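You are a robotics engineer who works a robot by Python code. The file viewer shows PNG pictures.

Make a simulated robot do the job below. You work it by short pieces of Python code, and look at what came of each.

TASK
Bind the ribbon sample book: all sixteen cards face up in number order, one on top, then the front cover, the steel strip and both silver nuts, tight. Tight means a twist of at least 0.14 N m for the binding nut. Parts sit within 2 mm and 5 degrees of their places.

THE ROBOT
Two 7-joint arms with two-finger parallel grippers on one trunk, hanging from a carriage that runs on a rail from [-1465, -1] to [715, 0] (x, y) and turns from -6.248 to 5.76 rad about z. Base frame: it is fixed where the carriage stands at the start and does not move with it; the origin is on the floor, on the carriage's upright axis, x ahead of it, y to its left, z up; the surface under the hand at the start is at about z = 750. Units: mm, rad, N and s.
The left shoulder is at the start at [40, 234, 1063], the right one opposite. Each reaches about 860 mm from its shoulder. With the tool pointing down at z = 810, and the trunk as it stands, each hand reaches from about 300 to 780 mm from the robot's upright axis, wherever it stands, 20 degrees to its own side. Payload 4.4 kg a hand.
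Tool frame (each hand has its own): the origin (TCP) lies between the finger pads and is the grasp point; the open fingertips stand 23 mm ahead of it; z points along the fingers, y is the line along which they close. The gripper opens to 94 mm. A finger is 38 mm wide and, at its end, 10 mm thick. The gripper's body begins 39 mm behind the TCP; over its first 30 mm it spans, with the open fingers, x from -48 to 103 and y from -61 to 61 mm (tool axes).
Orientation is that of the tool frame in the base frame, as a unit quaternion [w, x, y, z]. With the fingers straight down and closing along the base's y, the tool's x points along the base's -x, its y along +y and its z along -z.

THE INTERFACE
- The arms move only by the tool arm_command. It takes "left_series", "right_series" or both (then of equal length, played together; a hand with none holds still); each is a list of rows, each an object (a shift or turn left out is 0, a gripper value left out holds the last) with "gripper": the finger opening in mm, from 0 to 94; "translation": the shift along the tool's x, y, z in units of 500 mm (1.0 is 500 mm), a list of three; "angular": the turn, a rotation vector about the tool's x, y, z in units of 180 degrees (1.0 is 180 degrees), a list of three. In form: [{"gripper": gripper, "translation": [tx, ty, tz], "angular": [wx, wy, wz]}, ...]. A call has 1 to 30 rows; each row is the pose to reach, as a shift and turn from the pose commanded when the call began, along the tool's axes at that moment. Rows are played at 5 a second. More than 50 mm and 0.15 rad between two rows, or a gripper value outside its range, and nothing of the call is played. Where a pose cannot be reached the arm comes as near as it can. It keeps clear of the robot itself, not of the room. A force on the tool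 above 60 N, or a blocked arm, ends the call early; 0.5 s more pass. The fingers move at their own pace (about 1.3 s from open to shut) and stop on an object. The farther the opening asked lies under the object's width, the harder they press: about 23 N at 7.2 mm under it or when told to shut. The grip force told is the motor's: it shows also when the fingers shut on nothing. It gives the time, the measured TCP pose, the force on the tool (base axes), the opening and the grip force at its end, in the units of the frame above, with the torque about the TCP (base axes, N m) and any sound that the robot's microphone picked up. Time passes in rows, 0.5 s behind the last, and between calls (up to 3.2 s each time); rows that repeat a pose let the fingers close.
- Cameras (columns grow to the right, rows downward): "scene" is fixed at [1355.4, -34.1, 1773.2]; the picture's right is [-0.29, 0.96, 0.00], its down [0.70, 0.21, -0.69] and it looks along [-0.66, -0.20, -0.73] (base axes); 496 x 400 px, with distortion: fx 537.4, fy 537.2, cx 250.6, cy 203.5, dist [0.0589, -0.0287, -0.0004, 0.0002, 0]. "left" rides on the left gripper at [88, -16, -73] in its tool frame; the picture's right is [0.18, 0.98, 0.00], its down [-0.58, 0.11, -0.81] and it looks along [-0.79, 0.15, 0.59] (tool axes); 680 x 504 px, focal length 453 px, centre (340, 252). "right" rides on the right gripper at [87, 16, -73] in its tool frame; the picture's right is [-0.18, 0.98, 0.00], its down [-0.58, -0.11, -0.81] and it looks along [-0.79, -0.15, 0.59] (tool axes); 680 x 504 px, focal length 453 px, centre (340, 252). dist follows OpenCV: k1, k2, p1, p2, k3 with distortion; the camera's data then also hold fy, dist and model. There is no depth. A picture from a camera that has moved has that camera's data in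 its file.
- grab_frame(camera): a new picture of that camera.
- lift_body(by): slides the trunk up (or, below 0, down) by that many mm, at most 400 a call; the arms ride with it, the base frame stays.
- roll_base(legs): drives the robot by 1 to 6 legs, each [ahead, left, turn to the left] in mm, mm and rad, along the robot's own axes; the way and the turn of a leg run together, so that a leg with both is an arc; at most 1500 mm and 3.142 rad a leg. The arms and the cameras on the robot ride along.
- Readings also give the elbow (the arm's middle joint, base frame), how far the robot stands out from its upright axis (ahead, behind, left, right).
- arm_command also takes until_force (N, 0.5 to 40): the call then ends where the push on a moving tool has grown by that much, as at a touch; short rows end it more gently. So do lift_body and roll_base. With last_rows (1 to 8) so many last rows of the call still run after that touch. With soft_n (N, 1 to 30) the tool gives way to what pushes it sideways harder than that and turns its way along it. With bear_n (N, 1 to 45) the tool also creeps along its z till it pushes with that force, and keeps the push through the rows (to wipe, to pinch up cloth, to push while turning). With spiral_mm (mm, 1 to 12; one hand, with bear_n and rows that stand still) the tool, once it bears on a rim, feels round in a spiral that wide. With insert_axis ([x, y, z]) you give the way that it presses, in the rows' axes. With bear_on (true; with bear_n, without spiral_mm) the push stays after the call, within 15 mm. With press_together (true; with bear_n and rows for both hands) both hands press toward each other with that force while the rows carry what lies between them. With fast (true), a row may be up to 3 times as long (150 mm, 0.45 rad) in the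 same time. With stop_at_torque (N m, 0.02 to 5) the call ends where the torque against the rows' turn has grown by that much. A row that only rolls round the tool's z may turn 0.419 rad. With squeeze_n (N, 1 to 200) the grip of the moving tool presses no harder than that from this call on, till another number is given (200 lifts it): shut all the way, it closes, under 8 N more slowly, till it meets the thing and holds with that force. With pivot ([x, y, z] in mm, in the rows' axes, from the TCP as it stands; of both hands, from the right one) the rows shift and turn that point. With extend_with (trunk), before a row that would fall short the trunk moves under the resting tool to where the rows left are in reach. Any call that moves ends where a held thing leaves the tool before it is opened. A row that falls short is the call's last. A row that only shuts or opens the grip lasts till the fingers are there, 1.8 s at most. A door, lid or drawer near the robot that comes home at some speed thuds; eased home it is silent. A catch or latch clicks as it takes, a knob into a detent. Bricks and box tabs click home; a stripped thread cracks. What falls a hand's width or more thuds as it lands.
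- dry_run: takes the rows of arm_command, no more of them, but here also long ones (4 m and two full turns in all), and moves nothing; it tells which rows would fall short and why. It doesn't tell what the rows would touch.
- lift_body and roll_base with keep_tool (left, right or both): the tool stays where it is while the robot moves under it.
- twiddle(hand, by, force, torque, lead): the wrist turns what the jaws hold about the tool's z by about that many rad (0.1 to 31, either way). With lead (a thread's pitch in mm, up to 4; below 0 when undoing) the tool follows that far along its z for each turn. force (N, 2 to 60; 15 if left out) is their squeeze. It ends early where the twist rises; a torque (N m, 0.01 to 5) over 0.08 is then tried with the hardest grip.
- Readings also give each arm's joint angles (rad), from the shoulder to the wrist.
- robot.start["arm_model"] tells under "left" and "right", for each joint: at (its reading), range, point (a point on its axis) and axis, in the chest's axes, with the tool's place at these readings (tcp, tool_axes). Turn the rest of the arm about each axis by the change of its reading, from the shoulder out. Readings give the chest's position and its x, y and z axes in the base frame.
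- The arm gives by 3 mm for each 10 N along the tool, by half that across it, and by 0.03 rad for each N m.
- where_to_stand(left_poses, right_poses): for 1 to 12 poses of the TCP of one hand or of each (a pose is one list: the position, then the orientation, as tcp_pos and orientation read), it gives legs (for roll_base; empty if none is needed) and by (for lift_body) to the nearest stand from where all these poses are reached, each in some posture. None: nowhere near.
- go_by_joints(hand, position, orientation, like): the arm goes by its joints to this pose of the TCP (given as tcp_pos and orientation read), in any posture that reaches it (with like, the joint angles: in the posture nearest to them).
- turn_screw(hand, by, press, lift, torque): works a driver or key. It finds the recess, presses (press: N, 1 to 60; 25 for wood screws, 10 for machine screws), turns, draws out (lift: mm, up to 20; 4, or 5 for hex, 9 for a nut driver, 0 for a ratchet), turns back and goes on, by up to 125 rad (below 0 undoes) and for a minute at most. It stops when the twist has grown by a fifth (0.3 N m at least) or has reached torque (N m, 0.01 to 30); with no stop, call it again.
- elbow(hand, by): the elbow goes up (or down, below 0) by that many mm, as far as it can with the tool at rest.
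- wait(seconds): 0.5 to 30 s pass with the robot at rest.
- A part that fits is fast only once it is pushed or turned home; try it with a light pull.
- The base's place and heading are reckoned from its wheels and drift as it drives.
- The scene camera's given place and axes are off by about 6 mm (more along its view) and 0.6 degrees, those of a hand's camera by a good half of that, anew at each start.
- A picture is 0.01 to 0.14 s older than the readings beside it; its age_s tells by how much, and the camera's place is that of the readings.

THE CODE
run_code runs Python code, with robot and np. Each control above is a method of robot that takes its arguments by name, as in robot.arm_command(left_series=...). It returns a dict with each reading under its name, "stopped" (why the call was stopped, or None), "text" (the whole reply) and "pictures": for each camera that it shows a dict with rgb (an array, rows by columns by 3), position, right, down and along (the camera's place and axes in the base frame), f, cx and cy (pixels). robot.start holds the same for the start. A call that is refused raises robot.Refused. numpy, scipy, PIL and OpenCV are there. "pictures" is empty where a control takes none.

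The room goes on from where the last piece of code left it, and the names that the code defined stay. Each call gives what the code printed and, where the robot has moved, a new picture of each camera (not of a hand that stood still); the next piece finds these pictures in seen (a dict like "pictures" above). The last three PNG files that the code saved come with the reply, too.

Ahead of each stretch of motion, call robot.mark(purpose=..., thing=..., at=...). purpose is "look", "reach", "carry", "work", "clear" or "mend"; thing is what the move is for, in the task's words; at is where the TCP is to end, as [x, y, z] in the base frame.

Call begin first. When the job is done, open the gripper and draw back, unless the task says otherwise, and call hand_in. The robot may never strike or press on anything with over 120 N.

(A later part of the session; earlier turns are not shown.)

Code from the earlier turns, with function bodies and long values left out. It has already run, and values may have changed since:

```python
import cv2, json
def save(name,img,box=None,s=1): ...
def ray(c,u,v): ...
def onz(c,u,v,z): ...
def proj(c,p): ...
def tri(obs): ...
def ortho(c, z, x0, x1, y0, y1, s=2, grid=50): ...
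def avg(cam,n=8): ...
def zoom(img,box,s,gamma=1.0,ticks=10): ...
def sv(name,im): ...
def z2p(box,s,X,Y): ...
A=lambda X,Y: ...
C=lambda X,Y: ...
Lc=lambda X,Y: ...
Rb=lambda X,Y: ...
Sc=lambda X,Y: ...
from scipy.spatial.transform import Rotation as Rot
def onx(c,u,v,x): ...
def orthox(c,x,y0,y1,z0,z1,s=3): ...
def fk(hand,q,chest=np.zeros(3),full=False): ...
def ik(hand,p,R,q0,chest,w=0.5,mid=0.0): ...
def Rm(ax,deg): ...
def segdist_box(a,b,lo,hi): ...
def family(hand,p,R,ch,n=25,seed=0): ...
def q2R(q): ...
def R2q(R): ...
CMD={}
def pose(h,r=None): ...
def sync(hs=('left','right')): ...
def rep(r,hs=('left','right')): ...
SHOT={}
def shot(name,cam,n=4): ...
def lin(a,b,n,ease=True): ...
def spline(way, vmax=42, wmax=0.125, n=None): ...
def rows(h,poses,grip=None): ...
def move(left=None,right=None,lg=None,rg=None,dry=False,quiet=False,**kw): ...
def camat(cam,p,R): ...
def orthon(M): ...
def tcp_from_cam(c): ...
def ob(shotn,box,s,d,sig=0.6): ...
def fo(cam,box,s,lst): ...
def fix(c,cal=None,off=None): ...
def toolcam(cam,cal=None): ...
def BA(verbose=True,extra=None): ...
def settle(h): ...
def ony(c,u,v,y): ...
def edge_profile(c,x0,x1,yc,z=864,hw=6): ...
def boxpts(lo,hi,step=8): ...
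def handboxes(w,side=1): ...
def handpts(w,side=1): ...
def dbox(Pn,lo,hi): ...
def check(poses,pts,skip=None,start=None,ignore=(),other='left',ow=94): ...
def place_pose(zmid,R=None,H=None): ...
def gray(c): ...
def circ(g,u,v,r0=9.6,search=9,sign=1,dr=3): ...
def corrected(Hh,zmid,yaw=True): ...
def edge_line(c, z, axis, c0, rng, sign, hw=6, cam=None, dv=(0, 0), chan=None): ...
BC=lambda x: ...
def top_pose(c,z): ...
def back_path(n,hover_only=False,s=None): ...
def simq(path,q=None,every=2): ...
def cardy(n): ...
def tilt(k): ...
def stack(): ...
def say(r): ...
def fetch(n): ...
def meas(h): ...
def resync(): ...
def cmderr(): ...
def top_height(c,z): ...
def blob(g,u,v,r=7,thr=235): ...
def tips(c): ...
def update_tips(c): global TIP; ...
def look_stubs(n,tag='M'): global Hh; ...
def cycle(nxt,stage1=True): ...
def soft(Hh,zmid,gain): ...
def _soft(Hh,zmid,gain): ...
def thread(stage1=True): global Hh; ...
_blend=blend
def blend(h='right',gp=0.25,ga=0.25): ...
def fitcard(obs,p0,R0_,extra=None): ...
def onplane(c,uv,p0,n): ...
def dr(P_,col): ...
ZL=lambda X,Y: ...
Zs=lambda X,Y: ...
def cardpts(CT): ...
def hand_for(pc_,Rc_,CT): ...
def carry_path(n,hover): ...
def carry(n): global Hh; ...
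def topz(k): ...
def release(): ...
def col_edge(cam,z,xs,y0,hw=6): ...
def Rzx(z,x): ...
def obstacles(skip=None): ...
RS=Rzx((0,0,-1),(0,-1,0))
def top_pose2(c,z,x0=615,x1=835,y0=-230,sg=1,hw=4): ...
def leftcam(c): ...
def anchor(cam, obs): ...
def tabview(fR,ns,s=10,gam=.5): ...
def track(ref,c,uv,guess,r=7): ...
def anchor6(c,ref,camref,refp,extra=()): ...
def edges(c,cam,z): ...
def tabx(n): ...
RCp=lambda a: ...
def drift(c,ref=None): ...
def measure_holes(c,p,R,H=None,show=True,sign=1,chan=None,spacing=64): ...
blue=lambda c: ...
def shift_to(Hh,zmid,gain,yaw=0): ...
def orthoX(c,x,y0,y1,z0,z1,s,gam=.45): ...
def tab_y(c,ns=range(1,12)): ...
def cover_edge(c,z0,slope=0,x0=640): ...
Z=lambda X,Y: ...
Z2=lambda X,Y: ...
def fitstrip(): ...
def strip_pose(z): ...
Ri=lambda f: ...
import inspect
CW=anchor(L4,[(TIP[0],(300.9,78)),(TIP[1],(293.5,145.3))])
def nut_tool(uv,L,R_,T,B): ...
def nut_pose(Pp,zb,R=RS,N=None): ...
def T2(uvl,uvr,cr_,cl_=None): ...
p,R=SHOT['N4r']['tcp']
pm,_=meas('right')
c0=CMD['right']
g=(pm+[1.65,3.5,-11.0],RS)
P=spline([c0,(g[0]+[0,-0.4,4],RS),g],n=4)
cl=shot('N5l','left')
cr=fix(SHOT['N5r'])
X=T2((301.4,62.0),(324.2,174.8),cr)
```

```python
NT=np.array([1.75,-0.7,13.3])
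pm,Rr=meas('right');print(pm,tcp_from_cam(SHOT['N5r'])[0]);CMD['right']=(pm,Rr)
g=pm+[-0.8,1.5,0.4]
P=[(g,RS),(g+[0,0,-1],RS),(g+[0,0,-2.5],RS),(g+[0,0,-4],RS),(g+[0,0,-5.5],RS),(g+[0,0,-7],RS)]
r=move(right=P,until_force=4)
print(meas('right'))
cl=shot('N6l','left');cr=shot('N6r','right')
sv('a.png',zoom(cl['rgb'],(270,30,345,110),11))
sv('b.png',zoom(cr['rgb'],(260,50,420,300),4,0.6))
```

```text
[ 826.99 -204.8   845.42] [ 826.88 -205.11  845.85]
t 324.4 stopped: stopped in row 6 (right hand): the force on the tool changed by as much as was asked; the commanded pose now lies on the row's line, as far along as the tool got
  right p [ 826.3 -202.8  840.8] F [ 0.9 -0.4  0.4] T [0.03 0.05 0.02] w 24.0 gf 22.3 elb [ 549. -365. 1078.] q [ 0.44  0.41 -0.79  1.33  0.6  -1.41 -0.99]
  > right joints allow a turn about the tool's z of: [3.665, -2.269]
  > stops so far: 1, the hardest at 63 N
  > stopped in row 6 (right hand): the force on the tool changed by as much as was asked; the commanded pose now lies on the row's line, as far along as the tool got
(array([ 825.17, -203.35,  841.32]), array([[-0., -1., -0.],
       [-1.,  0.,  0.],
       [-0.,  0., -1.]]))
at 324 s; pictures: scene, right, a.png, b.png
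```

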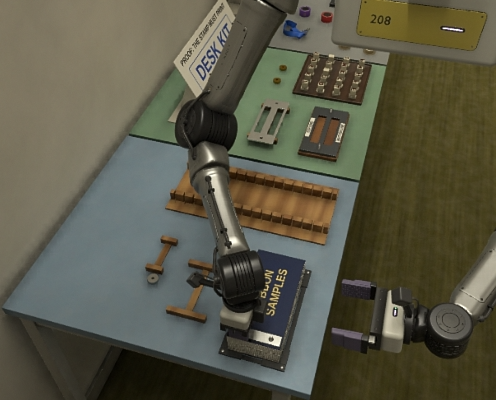

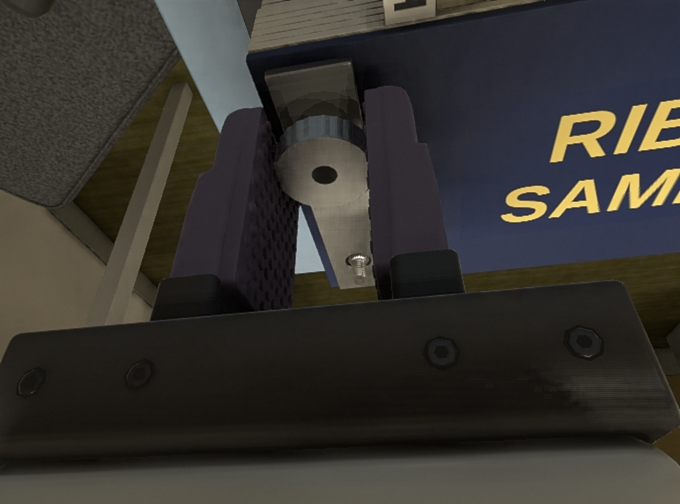

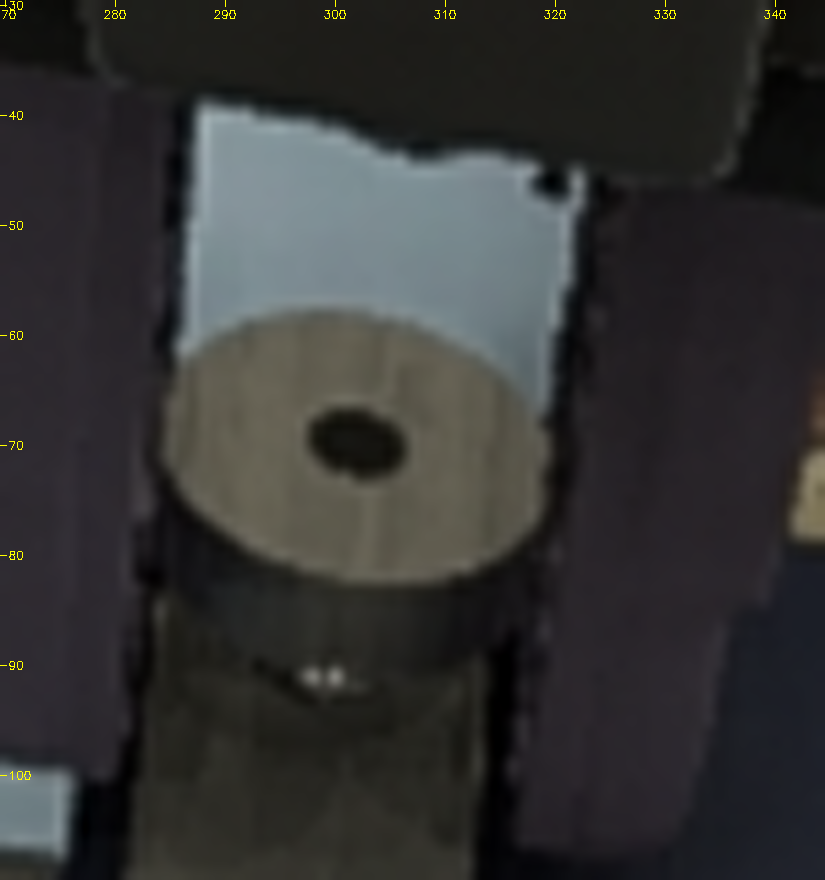

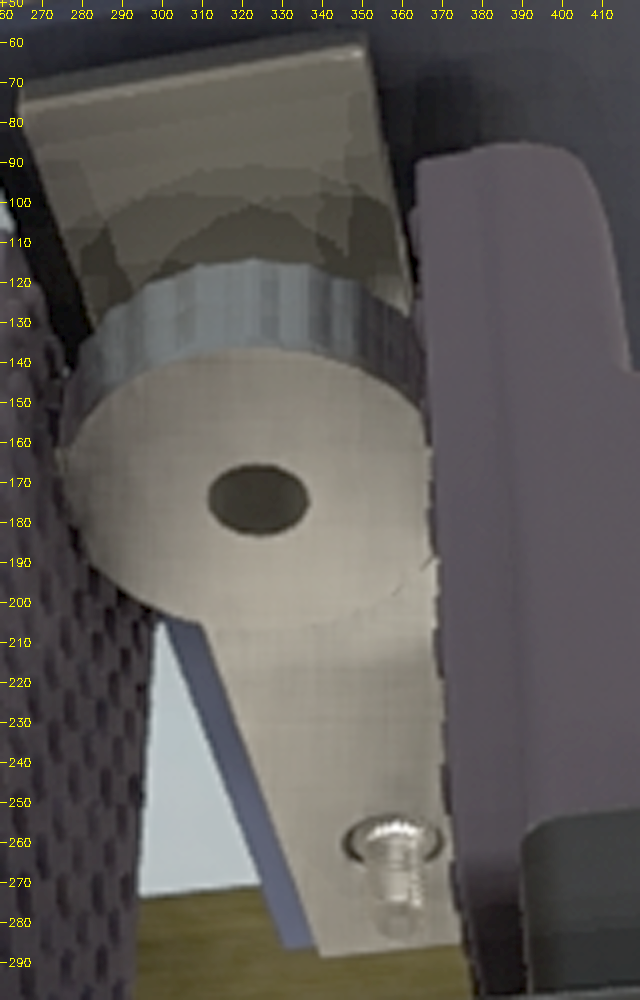

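```python
cr=fix(SHOT['N6r'])
X=T2((302.0,69.8),(324.0,174.2),cr)[0];H2=T2((292.3,155.7),(357.3,260.2),cr)[0];print('nut',X,'hole2',H2,X-H2,tcp_from_cam(SHOT['N6r'])[0])
NUT_START=X-H2
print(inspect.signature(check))
pm,Rr=meas('right')
robot.mark(purpose='work',thing='silver nut (first)',at=list(map(float,pm)))
angs=np.cumsum([0.15,0.3,0.38,0.38,0.38,0.38,0.38,0.3,0.15])
rw=[{'translation':[0,0,0],'angular':[0,0,float(a/np.pi)]} for a in angs]
print(robot.dry_run(right_series=rw)['text'])
try:
    r=robot.arm_command(right_series=rw,pivot=[1.7,-0.6,0],bear_n=3,stop_at_torque=0.2)
    rep(r,['right'])
except robot.Refused as e: print('refused',e)
CMD['right']=meas('right');print(CMD['right'])
cl=shot('N7l','left');cr=shot('N7r','right')
sv('a.png',zoom(cl['rgb'],(250,10,365,130),7))
```

```text
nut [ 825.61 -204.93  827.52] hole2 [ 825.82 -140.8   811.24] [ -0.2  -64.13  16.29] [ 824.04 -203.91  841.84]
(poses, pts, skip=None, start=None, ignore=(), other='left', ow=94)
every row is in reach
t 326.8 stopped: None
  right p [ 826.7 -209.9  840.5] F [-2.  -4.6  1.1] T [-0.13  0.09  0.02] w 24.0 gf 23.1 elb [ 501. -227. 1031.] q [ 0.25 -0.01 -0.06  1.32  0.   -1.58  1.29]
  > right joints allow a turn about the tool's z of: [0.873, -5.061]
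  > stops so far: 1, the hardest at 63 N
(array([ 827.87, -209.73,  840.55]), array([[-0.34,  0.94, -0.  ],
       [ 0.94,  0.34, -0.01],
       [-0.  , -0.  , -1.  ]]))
at 327 s; pictures: scene, right, a.png
```

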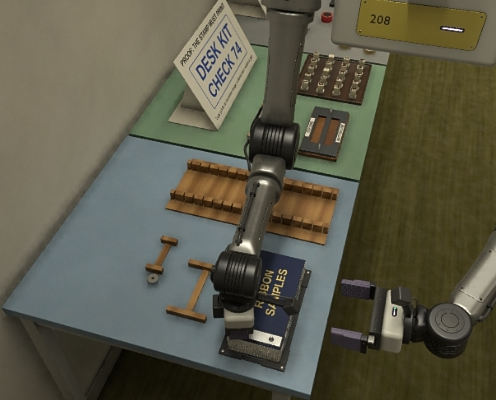

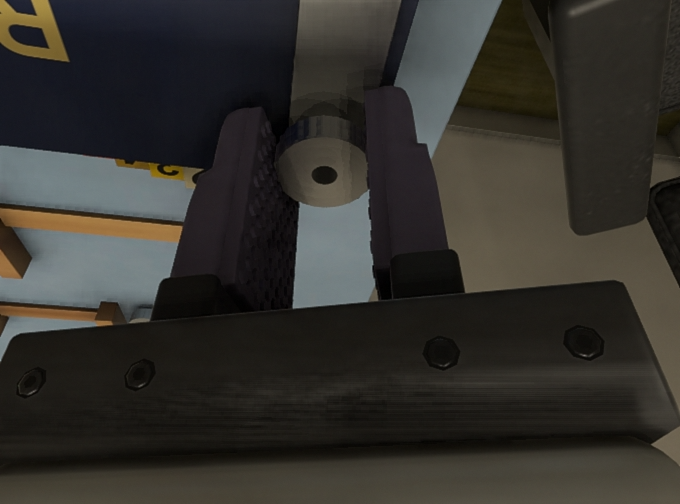

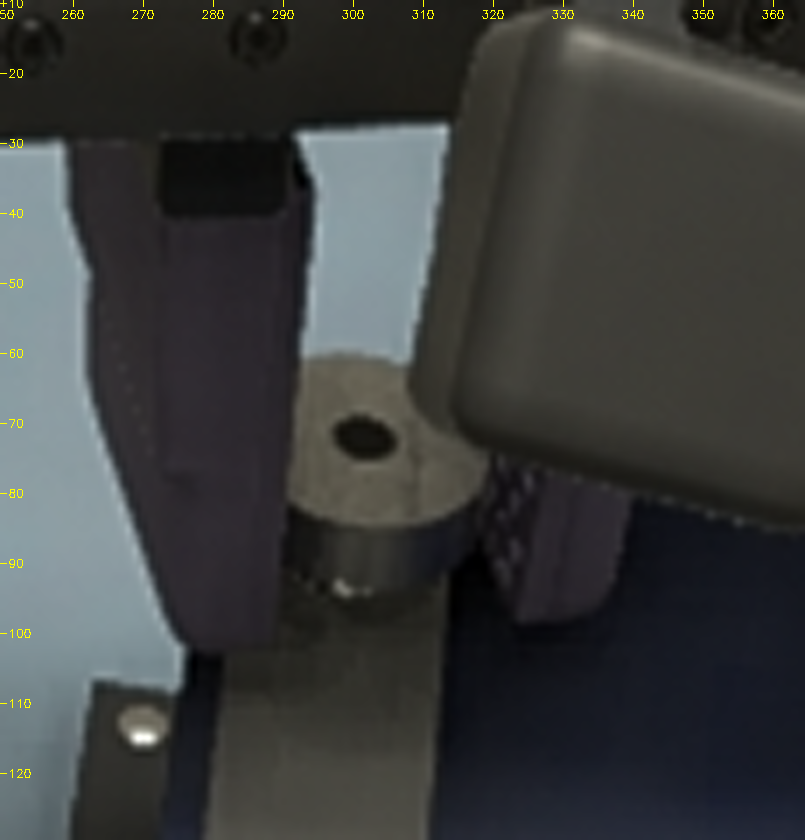

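```python
pm,Rr=meas('right');CMD['right']=(pm,Rr)
Rl=Rzx(np.array([0,0,-1.]),np.r_[Rr[:2,0],0]);print(Rl)
g=pm+Rl@np.array([2.4,-0.2,0])+[0,0,0.8]
print(g)
r=move(right=[(pm,Rl),(pm,Rl),(g,Rl)],rg=[32,32,32])
cl=shot('N8l','left');cr=shot('N8r','right')
r=robot.twiddle(hand='right',by=6.3,force=12,torque=0.2,lead=1.0)
rep(r,['right']);CMD['right']=meas('right');print(CMD['right'])
cl=shot('N9l','left');cr=shot('N9r','right')
sv('a.png',np.hstack([zoom(SHOT['N8l']['rgb'],(255,40,335,125),7),zoom(cl['rgb'],(255,40,335,125),7)]))
sv('b.png',np.hstack([zoom(SHOT['N8r']['rgb'],(260,80,400,230),4,.6),zoom(cr['rgb'],(260,80,400,230),4,.6)]))
```

```text
[[-0.34  0.94  0.  ]
 [ 0.94  0.34  0.  ]
 [ 0.    0.   -1.  ]]
[ 826.87 -207.53  841.35]
t 328.7 stopped: None
  right p [ 827.2 -203.9  840.9] F [-0.1  0.1 -0.3] T [-0.02 -0.02  0.03] w 31.8 gf 0.1 elb [ 503. -227. 1033.] q [ 0.25 -0.01 -0.06  1.33  0.01 -1.57  1.29]
  > right joints allow a turn about the tool's z of: [0.873, -5.061]
  > stops so far: 1, the hardest at 63 N
  err right [ 0.33  3.63 -0.45] [ 0.31 -0.36  0.09]
t 354.5 stopped: None
  right p [ 825.8 -207.2  840.2] F [-0.2 -0.6  0.1] T [0.   0.02 0.  ] w 38.2 gf 0.0 elb [ 499. -215. 1032.] q [ 0.24 -0.04 -0.    1.33 -0.04 -1.57  1.27]
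  > stops so far: 1, the hardest at 63 N
  > fingers rolled: 6.301
  > strokes: 3
(array([ 826.8 , -207.51,  840.6 ]), array([[-0.32,  0.95,  0.01],
       [ 0.95,  0.32,  0.01],
       [ 0.  ,  0.01, -1.  ]]))
at 355 s; pictures: scene, right, a.png, b.png
```

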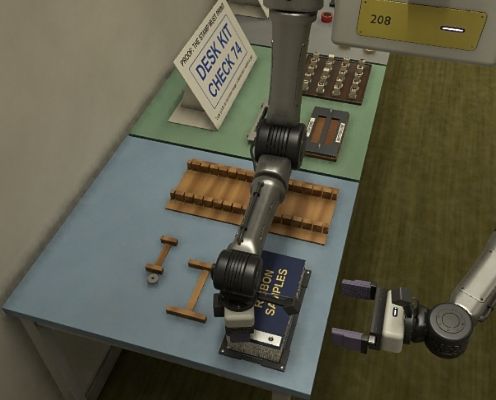

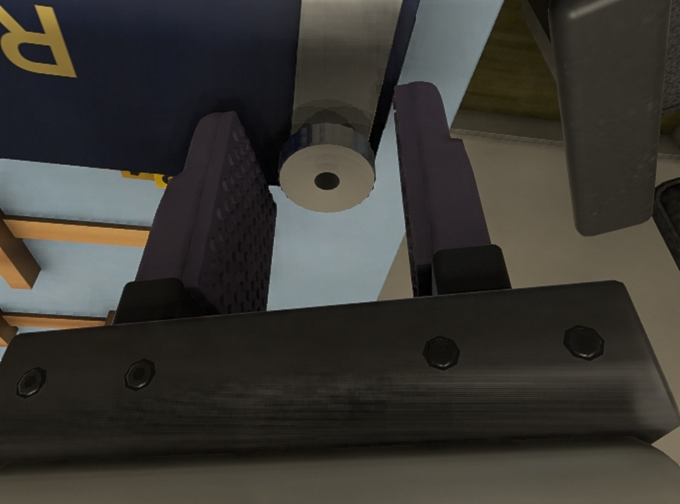

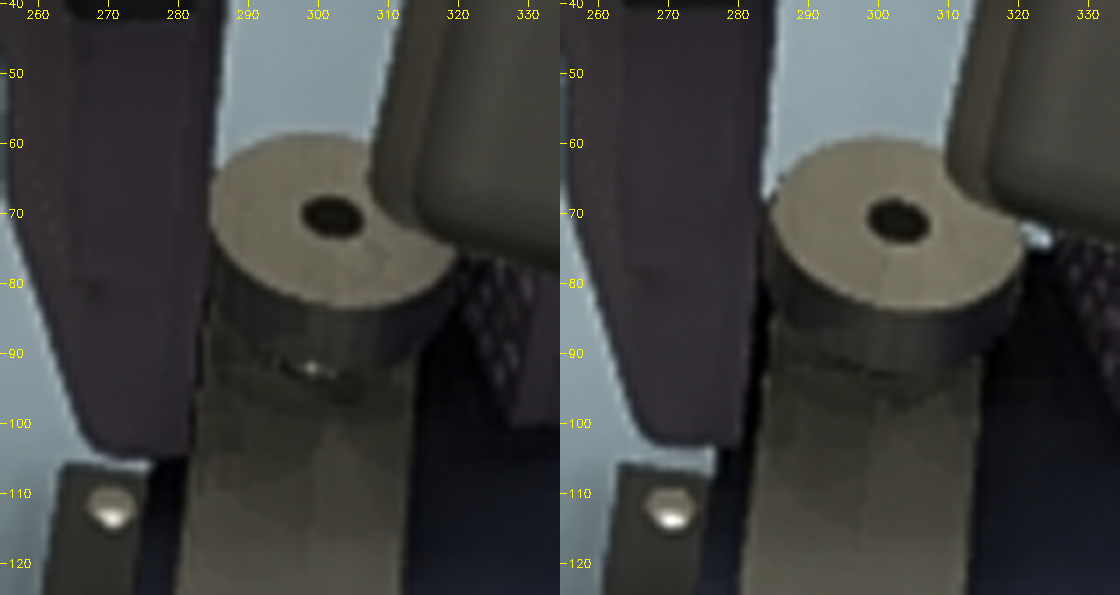

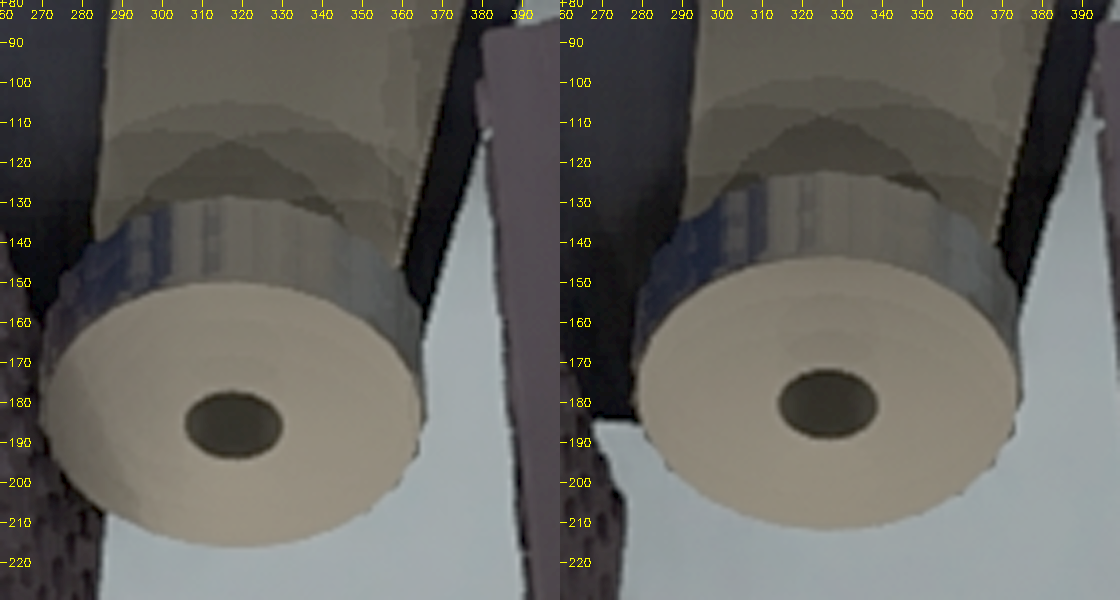

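```python
def dark_centroid(img,u,v,rad=8):
    g=img.astype(float).mean(2);u0,v0=int(round(u)),int(round(v))
    w=g[v0-rad:v0+rad+1,u0-rad:u0+rad+1];yy,xx=np.mgrid[-rad:rad+1,-rad:rad+1]
    m=((xx+u0-u)**2/rad**2+(yy+v0-v)**2/(0.75*rad)**2)<=1
    hi=np.percentile(w[m],80);lo=w[m].min();a=np.clip((hi-w)/(hi-lo)-0.15,0,0.7)*m
    return np.array([u0+(a*xx).sum()/a.sum(),v0+(a*yy).sum()/a.sum()])
def shift(a,b,box):
    A=a[box[1]:box[3],box[0]:box[2]].astype(np.float32).mean(2);B=b[box[1]:box[3],box[0]:box[2]].astype(np.float32).mean(2)
    W=np.eye(2,3,dtype=np.float32)
    cc,W=cv2.findTransformECC(A,B,W,cv2.MOTION_TRANSLATION,(3,100,1e-5),None,3);return W[:,2].round(2),round(cc,3)
ref=SHOT['N6l']['rgb']
for nm,uv in (('N6l',(302,69.8)),('N7l',(301.5,72.1)),('N8l',(302,70.5)),('N9l',(302.9,71.2))):
    im=SHOT[nm]['rgb']
    print(nm,dark_centroid(im,*uv).round(2),'jig',shift(ref,im,(240,225,270,252)),'book',shift(ref,im,(262,165,315,200)),'text',shift(ref,im,(365,138,450,180)))
sv('a.png',zoom(SHOT['N9l']['rgb'],(230,20,480,270),4))
```

```text
N6l [302.    69.86] jig (array([ 0., -0.], dtype=float32), 1.0) book (array([-0., -0.], dtype=float32), 1.0) text (array([-0.,  0.], dtype=float32), 1.0)
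N7l [301.74  72.2 ] jig (array([-0.28,  1.47], dtype=float32), 0.895) book (array([-0.37,  2.2 ], dtype=float32), 0.964) text (array([0.12, 1.81], dtype=float32), 0.994)
N8l [302.48  70.41] jig (array([ 0.32, -0.34], dtype=float32), 0.976) book (array([0.33, 0.32], dtype=float32), 0.94) text (array([0.36, 0.11], dtype=float32), 0.985)
N9l [302.82  71.2 ] jig (array([ 0.15, -0.07], dtype=float32), 0.989) book (array([ 0.63, -0.6 ], dtype=float32), 0.959) text (array([ 0.77, -0.19], dtype=float32), 0.986)
at 355 s; pictures: a.png
```

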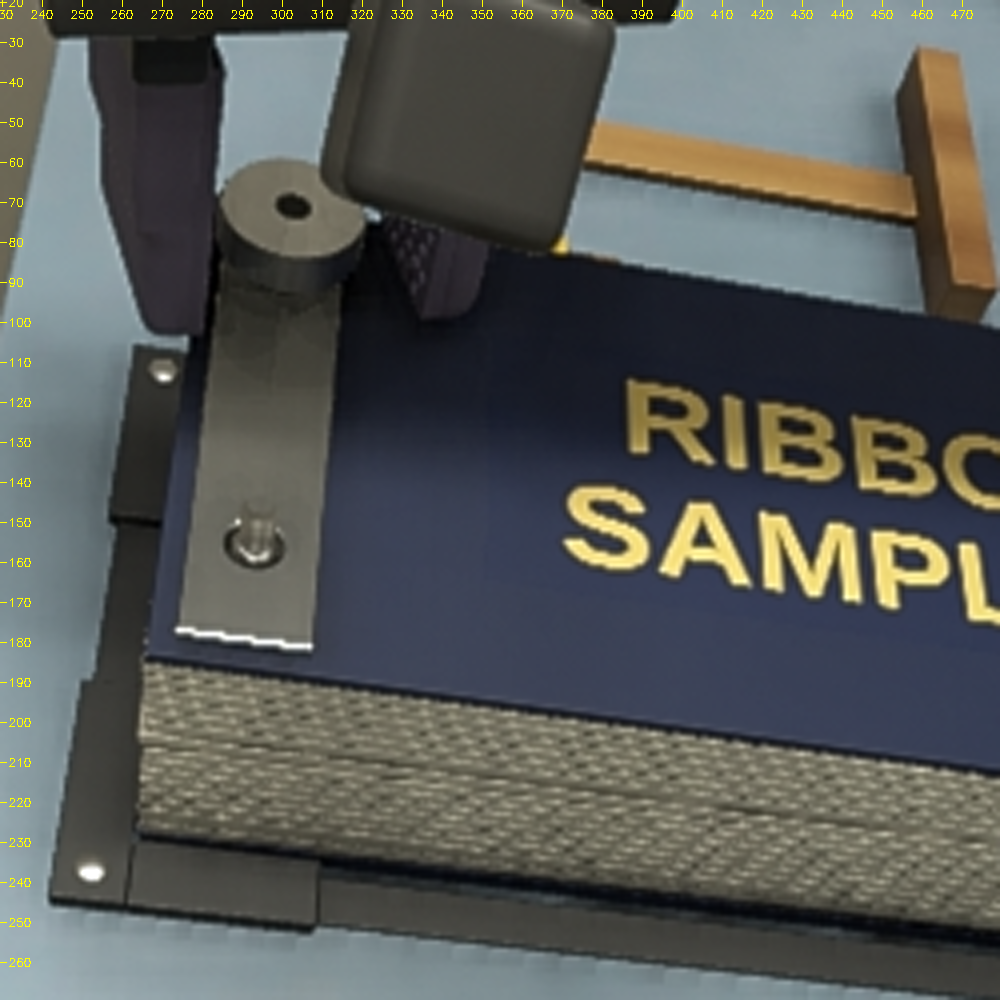

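```python
robot.mark(purpose='work',thing='silver nut (first)',at=[826.3,-207.3,837.5])
r=robot.twiddle(hand='right',by=26,force=12,torque=0.2,lead=1.0)
rep(r,['right']);print(r['text']);CMD['right']=meas('right');print(CMD['right'])
cl=shot('N10l','left');cr=shot('N10r','right')
sv('a.png',zoom(cl['rgb'],(230,20,480,270),4))
```

```text
t 415.5 stopped: None
  right p [ 824.8 -209.3  838.5] F [-0.4 -0.4 -0.6] T [-0.01  0.04 -0.03] w 38.6 gf 0.1 elb [ 509. -286. 1038.] q [ 0.27  0.17 -0.31  1.33  0.24 -1.53  1.86]
  > stops so far: 1, the hardest at 63 N
  > fingers rolled: 16.057
  > strokes: 6
clock: 415.5
left_tcp_pos: [810.0, -6.7, 943.7]
left_orientation: [-0.466, -0.529, 0.531, -0.471]
left_wrist_force: [0.0, -0.3, -0.1]
left_mean force: [-0.05, -0.01, 0.11]
left_wrist_torque: [0.02, -0.02, -0.04]
left_gripper_width: 93.9
left_gripper_force: 0.2
left_joint angles: [0.323, 0.178, -0.572, 1.222, 1.833, -1.098, 1.452]
left_elbow: [522.2, 285.7, 1045.0]
right_tcp_pos: [824.8, -209.3, 838.5]
right_orientation: [0.002, 0.717, 0.697, 0.005]
right_wrist_force: [-0.4, -0.4, -0.6]
right_mean force: [-0.25, 0.06, 0.27]
right_wrist_torque: [-0.01, 0.04, -0.03]
right_gripper_width: 38.6
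right_gripper_force: 0.1
right_joint angles: [0.272, 0.171, -0.314, 1.33, 0.243, -1.532, 1.862]
right_elbow: [508.7, -285.5, 1037.5]
trunk travel left (down, up): [-525.0, 245.0]
robot x, y, heading: [340.4, -1.1, 0.009]
stands out: [534.0, 94.0, 362.0, 357.0]
chest position: [338.2, -0.0, 1388.7]
chest axes: [[1.0, 0.0063, 0.0], [-0.0063, 1.0, 0.0], [0.0, 0.0, 1.0]]
stops so far: 1, the hardest at 63 N
fingers rolled: 16.057
strokes: 6
(array([ 826.  , -209.65,  837.94]), array([[ 0.03,  1.  ,  0.01],
       [ 1.  , -0.03,  0.01],
       [ 0.01,  0.01, -1.  ]]))
at 416 s; pictures: scene, right, a.png
```

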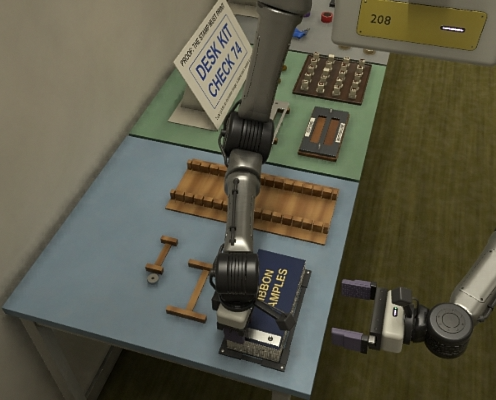

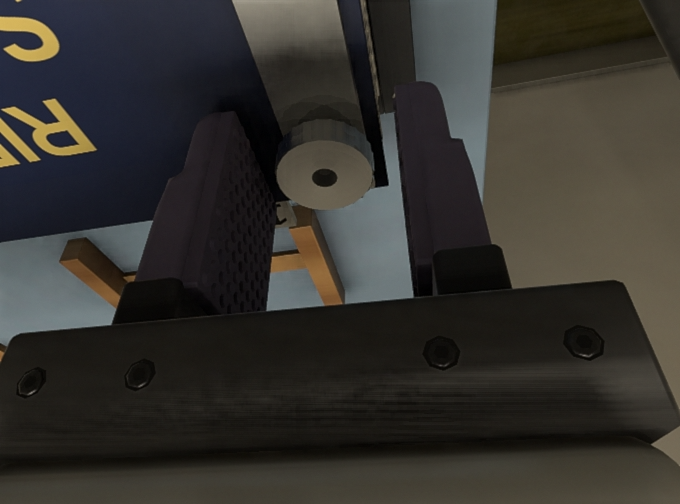

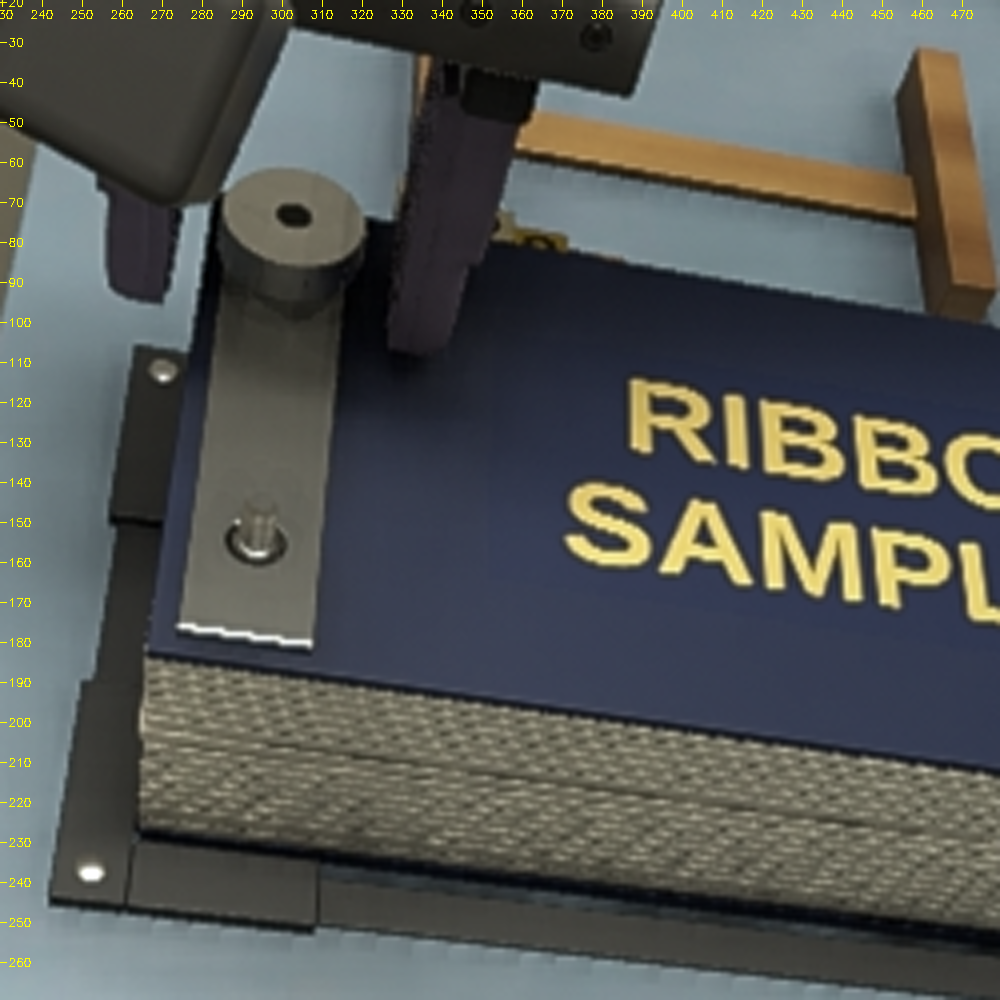

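```python
print({k:v for k,v in r.items() if k not in('pictures','text') and not k.startswith(('left','right'))})
im=SHOT['N10l']['rgb'];print(dark_centroid(im,303,73.3).round(2),'book',shift(ref,im,(262,165,315,200)))
r=robot.twiddle(hand='right',by=13,force=12,torque=0.2,lead=1.0)
rep(r,['right']);CMD['right']=meas('right');print(CMD['right'])
cl=shot('N11l','left');cr=shot('N11r','right')
sv('a.png',zoom(cl['rgb'],(230,20,480,270),4))
```

```text
{'stopped': None, 'clock': 415.5, 'trunk travel left (down, up)': [-525.0, 245.0], 'robot x, y, heading': [340.4, -1.1, 0.009], 'stands out': [534.0, 94.0, 362.0, 357.0], 'chest position': [338.2, -0.0, 1388.7], 'chest axes': [[1.0, 0.0063, 0.0], [-0.0063, 1.0, 0.0], [0.0, 0.0, 1.0]], 'stops so far': '1, the hardest at 63 N', 'fingers rolled': 16.057, 'strokes': 6}
[303.05  73.49] book (array([ 1.01, -1.58], dtype=float32), 0.958)
t 473.5 stopped: None
  right p [ 824.  -207.5  837.4] F [ 0.5 -0.2  0.3] T [ 0.02 -0.02  0.01] w 37.3 gf 0.1 elb [ 496. -184. 1033.] q [ 0.24 -0.14  0.14  1.34 -0.16 -1.54  1.94]
  > stops so far: 1, the hardest at 63 N
  > fingers rolled: 13.003
  > strokes: 5
(array([ 824.66, -208.91,  837.81]), array([[ 0.45,  0.89,  0.02],
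       [ 0.89, -0.45,  0.01],
       [ 0.01,  0.01, -1.  ]]))
at 474 s; pictures: scene, right, a.png
```

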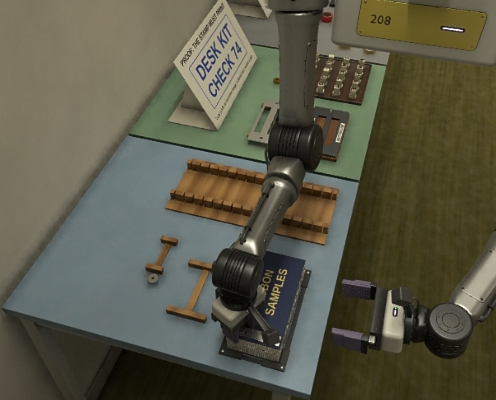

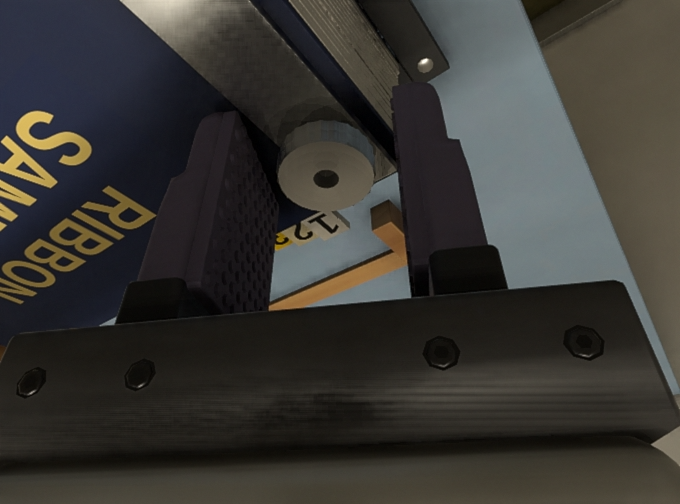

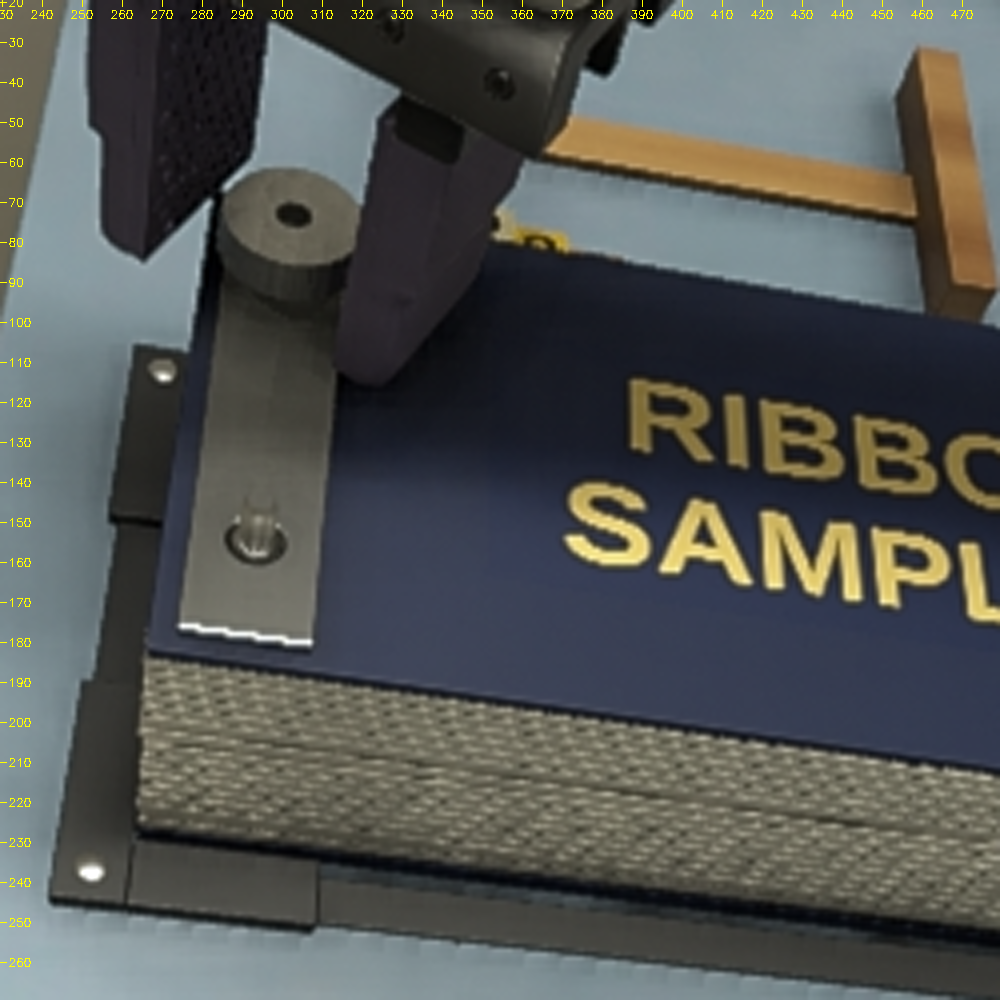

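```python
im=SHOT['N11l']['rgb'];print(dark_centroid(im,303,73.3).round(2),'book',shift(ref,im,(262,165,315,200)))
print(r['text'])
def enh(im):
    g=im.astype(float);lo,hi=np.percentile(g,[2,99]);return np.clip((g-lo)/(hi-lo)*255,0,255).astype(np.uint8)
sv('a.png',np.hstack([enh(zoom(SHOT[n]['rgb'],(280,55,326,105),9,ticks=0)) for n in ('N9l','N10l','N11l')]))
sv('b.png',np.hstack([enh(zoom(SHOT[n]['rgb'],(268,105,385,220),4,ticks=0)) for n in ('N9r','N10r','N11r')]))
```

```text
[303.02  73.32] book (array([ 0.96, -1.72], dtype=float32), 0.971)
clock: 473.5
left_tcp_pos: [810.0, -6.6, 943.7]
left_orientation: [-0.466, -0.528, 0.531, -0.471]
left_wrist_force: [0.0, -0.5, -0.5]
left_mean force: [0.02, 0.09, -0.07]
left_wrist_torque: [-0.05, 0.0, 0.01]
left_gripper_width: 93.9
left_gripper_force: 0.1
left_joint angles: [0.323, 0.178, -0.572, 1.223, 1.833, -1.098, 1.452]
left_elbow: [522.2, 285.7, 1045.0]
right_tcp_pos: [824.0, -207.5, 837.4]
right_orientation: [0.002, 0.852, 0.524, 0.009]
right_wrist_force: [0.5, -0.2, 0.3]
right_mean force: [-0.14, -0.33, -0.09]
right_wrist_torque: [0.02, -0.02, 0.01]
right_gripper_width: 37.3
right_gripper_force: 0.1
right_joint angles: [0.239, -0.141, 0.138, 1.339, -0.162, -1.541, 1.944]
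right_elbow: [495.7, -184.5, 1033.0]
trunk travel left (down, up): [-525.0, 245.0]
robot x, y, heading: [340.4, -1.1, 0.009]
stands out: [564.0, 94.0, 362.0, 299.0]
chest position: [338.2, -0.0, 1388.3]
chest axes: [[1.0, 0.0063, 0.0], [-0.0063, 1.0, 0.0], [0.0, 0.0, 1.0]]
stops so far: 1, the hardest at 63 N
fingers rolled: 13.003
strokes: 5
at 474 s; pictures: a.png, b.png
```

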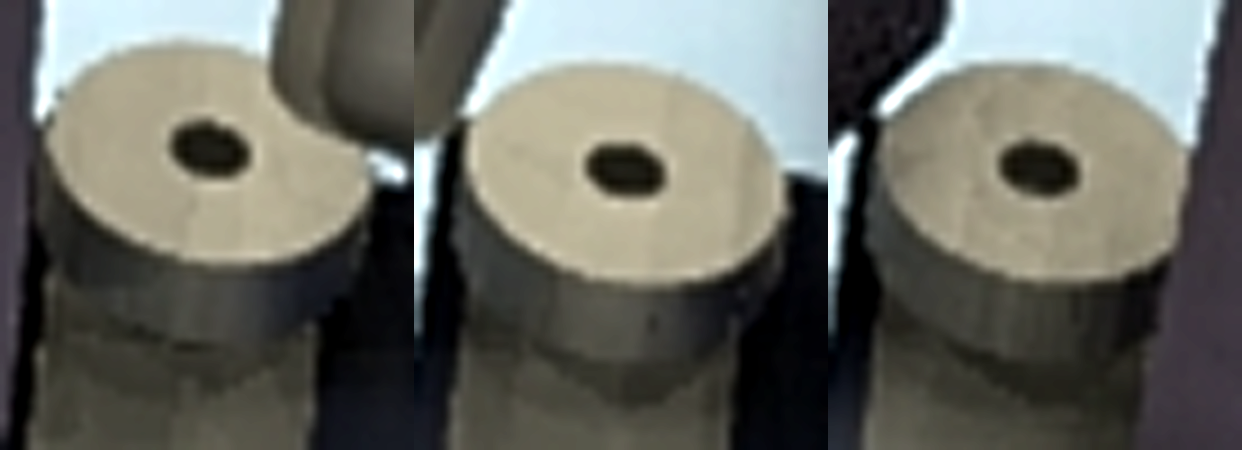

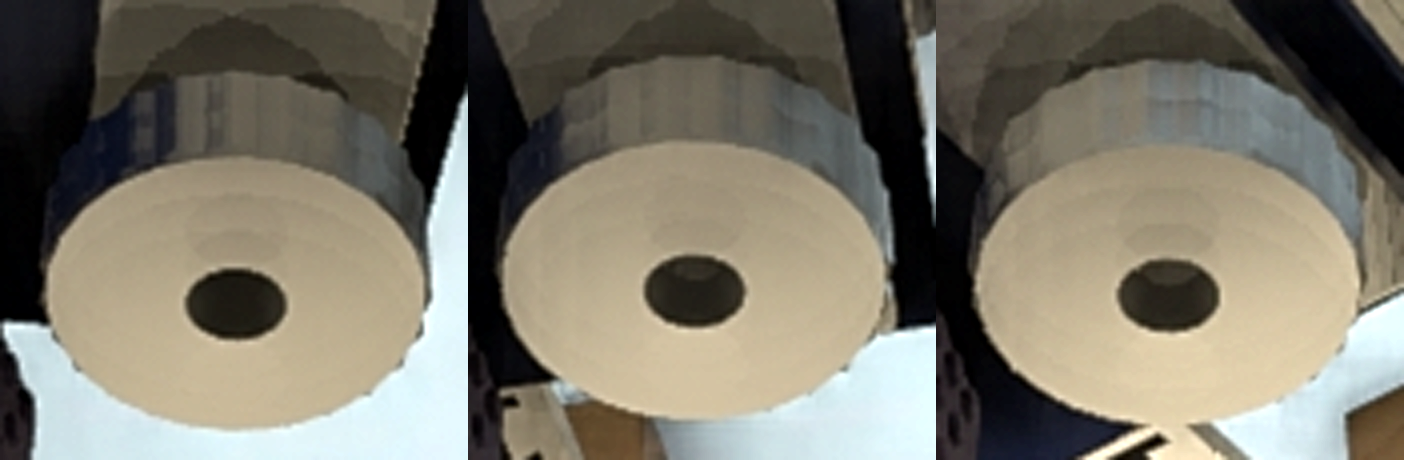

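```python
pm,Rr=meas('right');CMD['right']=(pm,Rr)
r=robot.arm_command(right_series=[{'gripper':10.}],squeeze_n=200);rep(r,['right'])
rw=[{'angular':[0,0,float(0.015*(i+1)/np.pi)]} for i in range(14)]
r=robot.arm_command(right_series=rw,stop_at_torque=0.2);rep(r,['right'])
CMD['right']=meas('right')
def tq(n=8):
    T=[]
    for i in range(n):
        q=robot.grab_frame(camera='right')
        if 'right_wrist_torque' in q: T.append(np.r_[q['right_wrist_torque'],q['right_wrist_force']])
    return np.mean(T,0) if T else None
print(tq())
print(np.degrees(Rot.from_matrix(CMD['right'][1]@Rr.T).as_rotvec()))
```

```text
t 474.3 stopped: None
  right p [ 823.9 -207.5  837.4] F [-0.5 -0.1  0.8] T [-0.01  0.01 -0.02] w 23.9 gf 23.0 elb [ 496. -184. 1033.] q [ 0.24 -0.14  0.14  1.34 -0.16 -1.54  1.94]
  > right joints allow a turn about the tool's z of: [0.175, -5.934]
  > stops so far: 1, the hardest at 63 N
t 475.3 stopped: stopped in row 3 (right hand): the torque grew by the amount asked; the commanded pose is now the measured one
  right p [ 824.  -207.5  837.4] F [0.7 0.6 0. ] T [ 0.01  0.02 -0.08] w 23.9 gf 22.9 elb [ 498. -182. 1035.] q [ 0.24 -0.14  0.14  1.34 -0.17 -1.54  1.95]
  > right joints allow a turn about the tool's z of: [0.175, -5.934]
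  > stops so far: 1, the hardest at 63 N
  > stopped in row 3 (right hand): the torque grew by the amount asked; the commanded pose is now the measured one
None
[-0.05  0.18 -0.75]
at 475 s; pictures: scene, right
```

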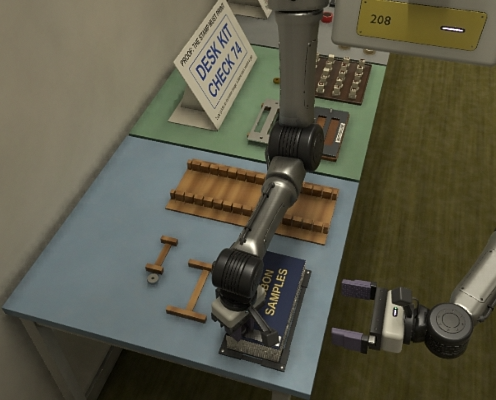

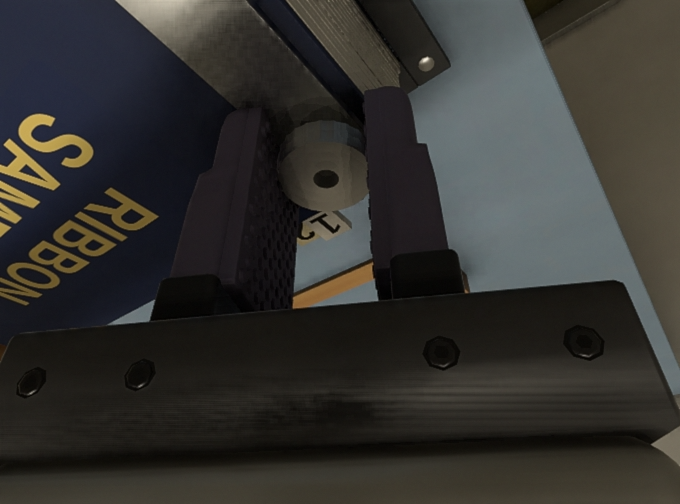

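```python
print(list(SHOT.keys())[-45:])
cands=[]
for k,c in SHOT.items():
    if c.get('cam')!='right': continue
    try:
        cc=fix(c);Pn=np.array([726,-446,761.5]);uv=proj(cc,Pn);d=(Pn-cc['position'])@cc['along']
        if d>0 and 20<uv[0]<660 and 10<uv[1]<290: cands.append((k,uv.round(),round(d),cc['position'].round()))
    except Exception as e: pass
for c in cands: print(c)
```

```text
['HC', 'MC', 'MC2', 'C4', 'DC', 'C5', 'C5b', 'N0', 'N1', 'N2', 'N3', 'T0', 'T1', 'T2', 'T3', 'L4', 'T4', 'S1l', 'S1r', 'S2l', 'S2r', 'S3l', 'S3r', 'S4l', 'S4r', 'S5l', 'N1r', 'N2r', 'N3r', 'N4l', 'N4r', 'N5l', 'N5r', 'N6l', 'N6r', 'N7l', 'N7r', 'N8l', 'N8r', 'N9l', 'N9r', 'N10l', 'N10r', 'N11l', 'N11r']
('R0', array([348., 238.]), 571, array([ 279., -378., 1111.]))
('R2', array([228., 158.]), 418, array([ 462., -294., 1078.]))
('T0', array([497., 264.]), 215, array([ 575., -327.,  884.]))
('T3', array([502., 256.]), 219, array([ 572., -327.,  889.]))
('N1r', array([655., 127.]), 142, array([ 808., -553.,  876.]))
at 475 s; pictures: none, as the robot has not moved
```

```python
ims=[]
for k in ('R2','T0','T3','N1r'):
    ims.append(ortho(fix(SHOT[k]),762,670,760,-500,-410,s=5,grid=10))
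sv('a.png',np.vstack([np.hstack(ims[:2]),np.hstack(ims[2:])]))
sv('b.png',zoom(SHOT['T3']['rgb'],(430,160,620,310),5))
sc=shot('sc11','scene');sv('c.png',zoom(sc['rgb'],(130,225,200,300),12))
```

```text
at 475 s; pictures: a.png, b.png, c.png
```

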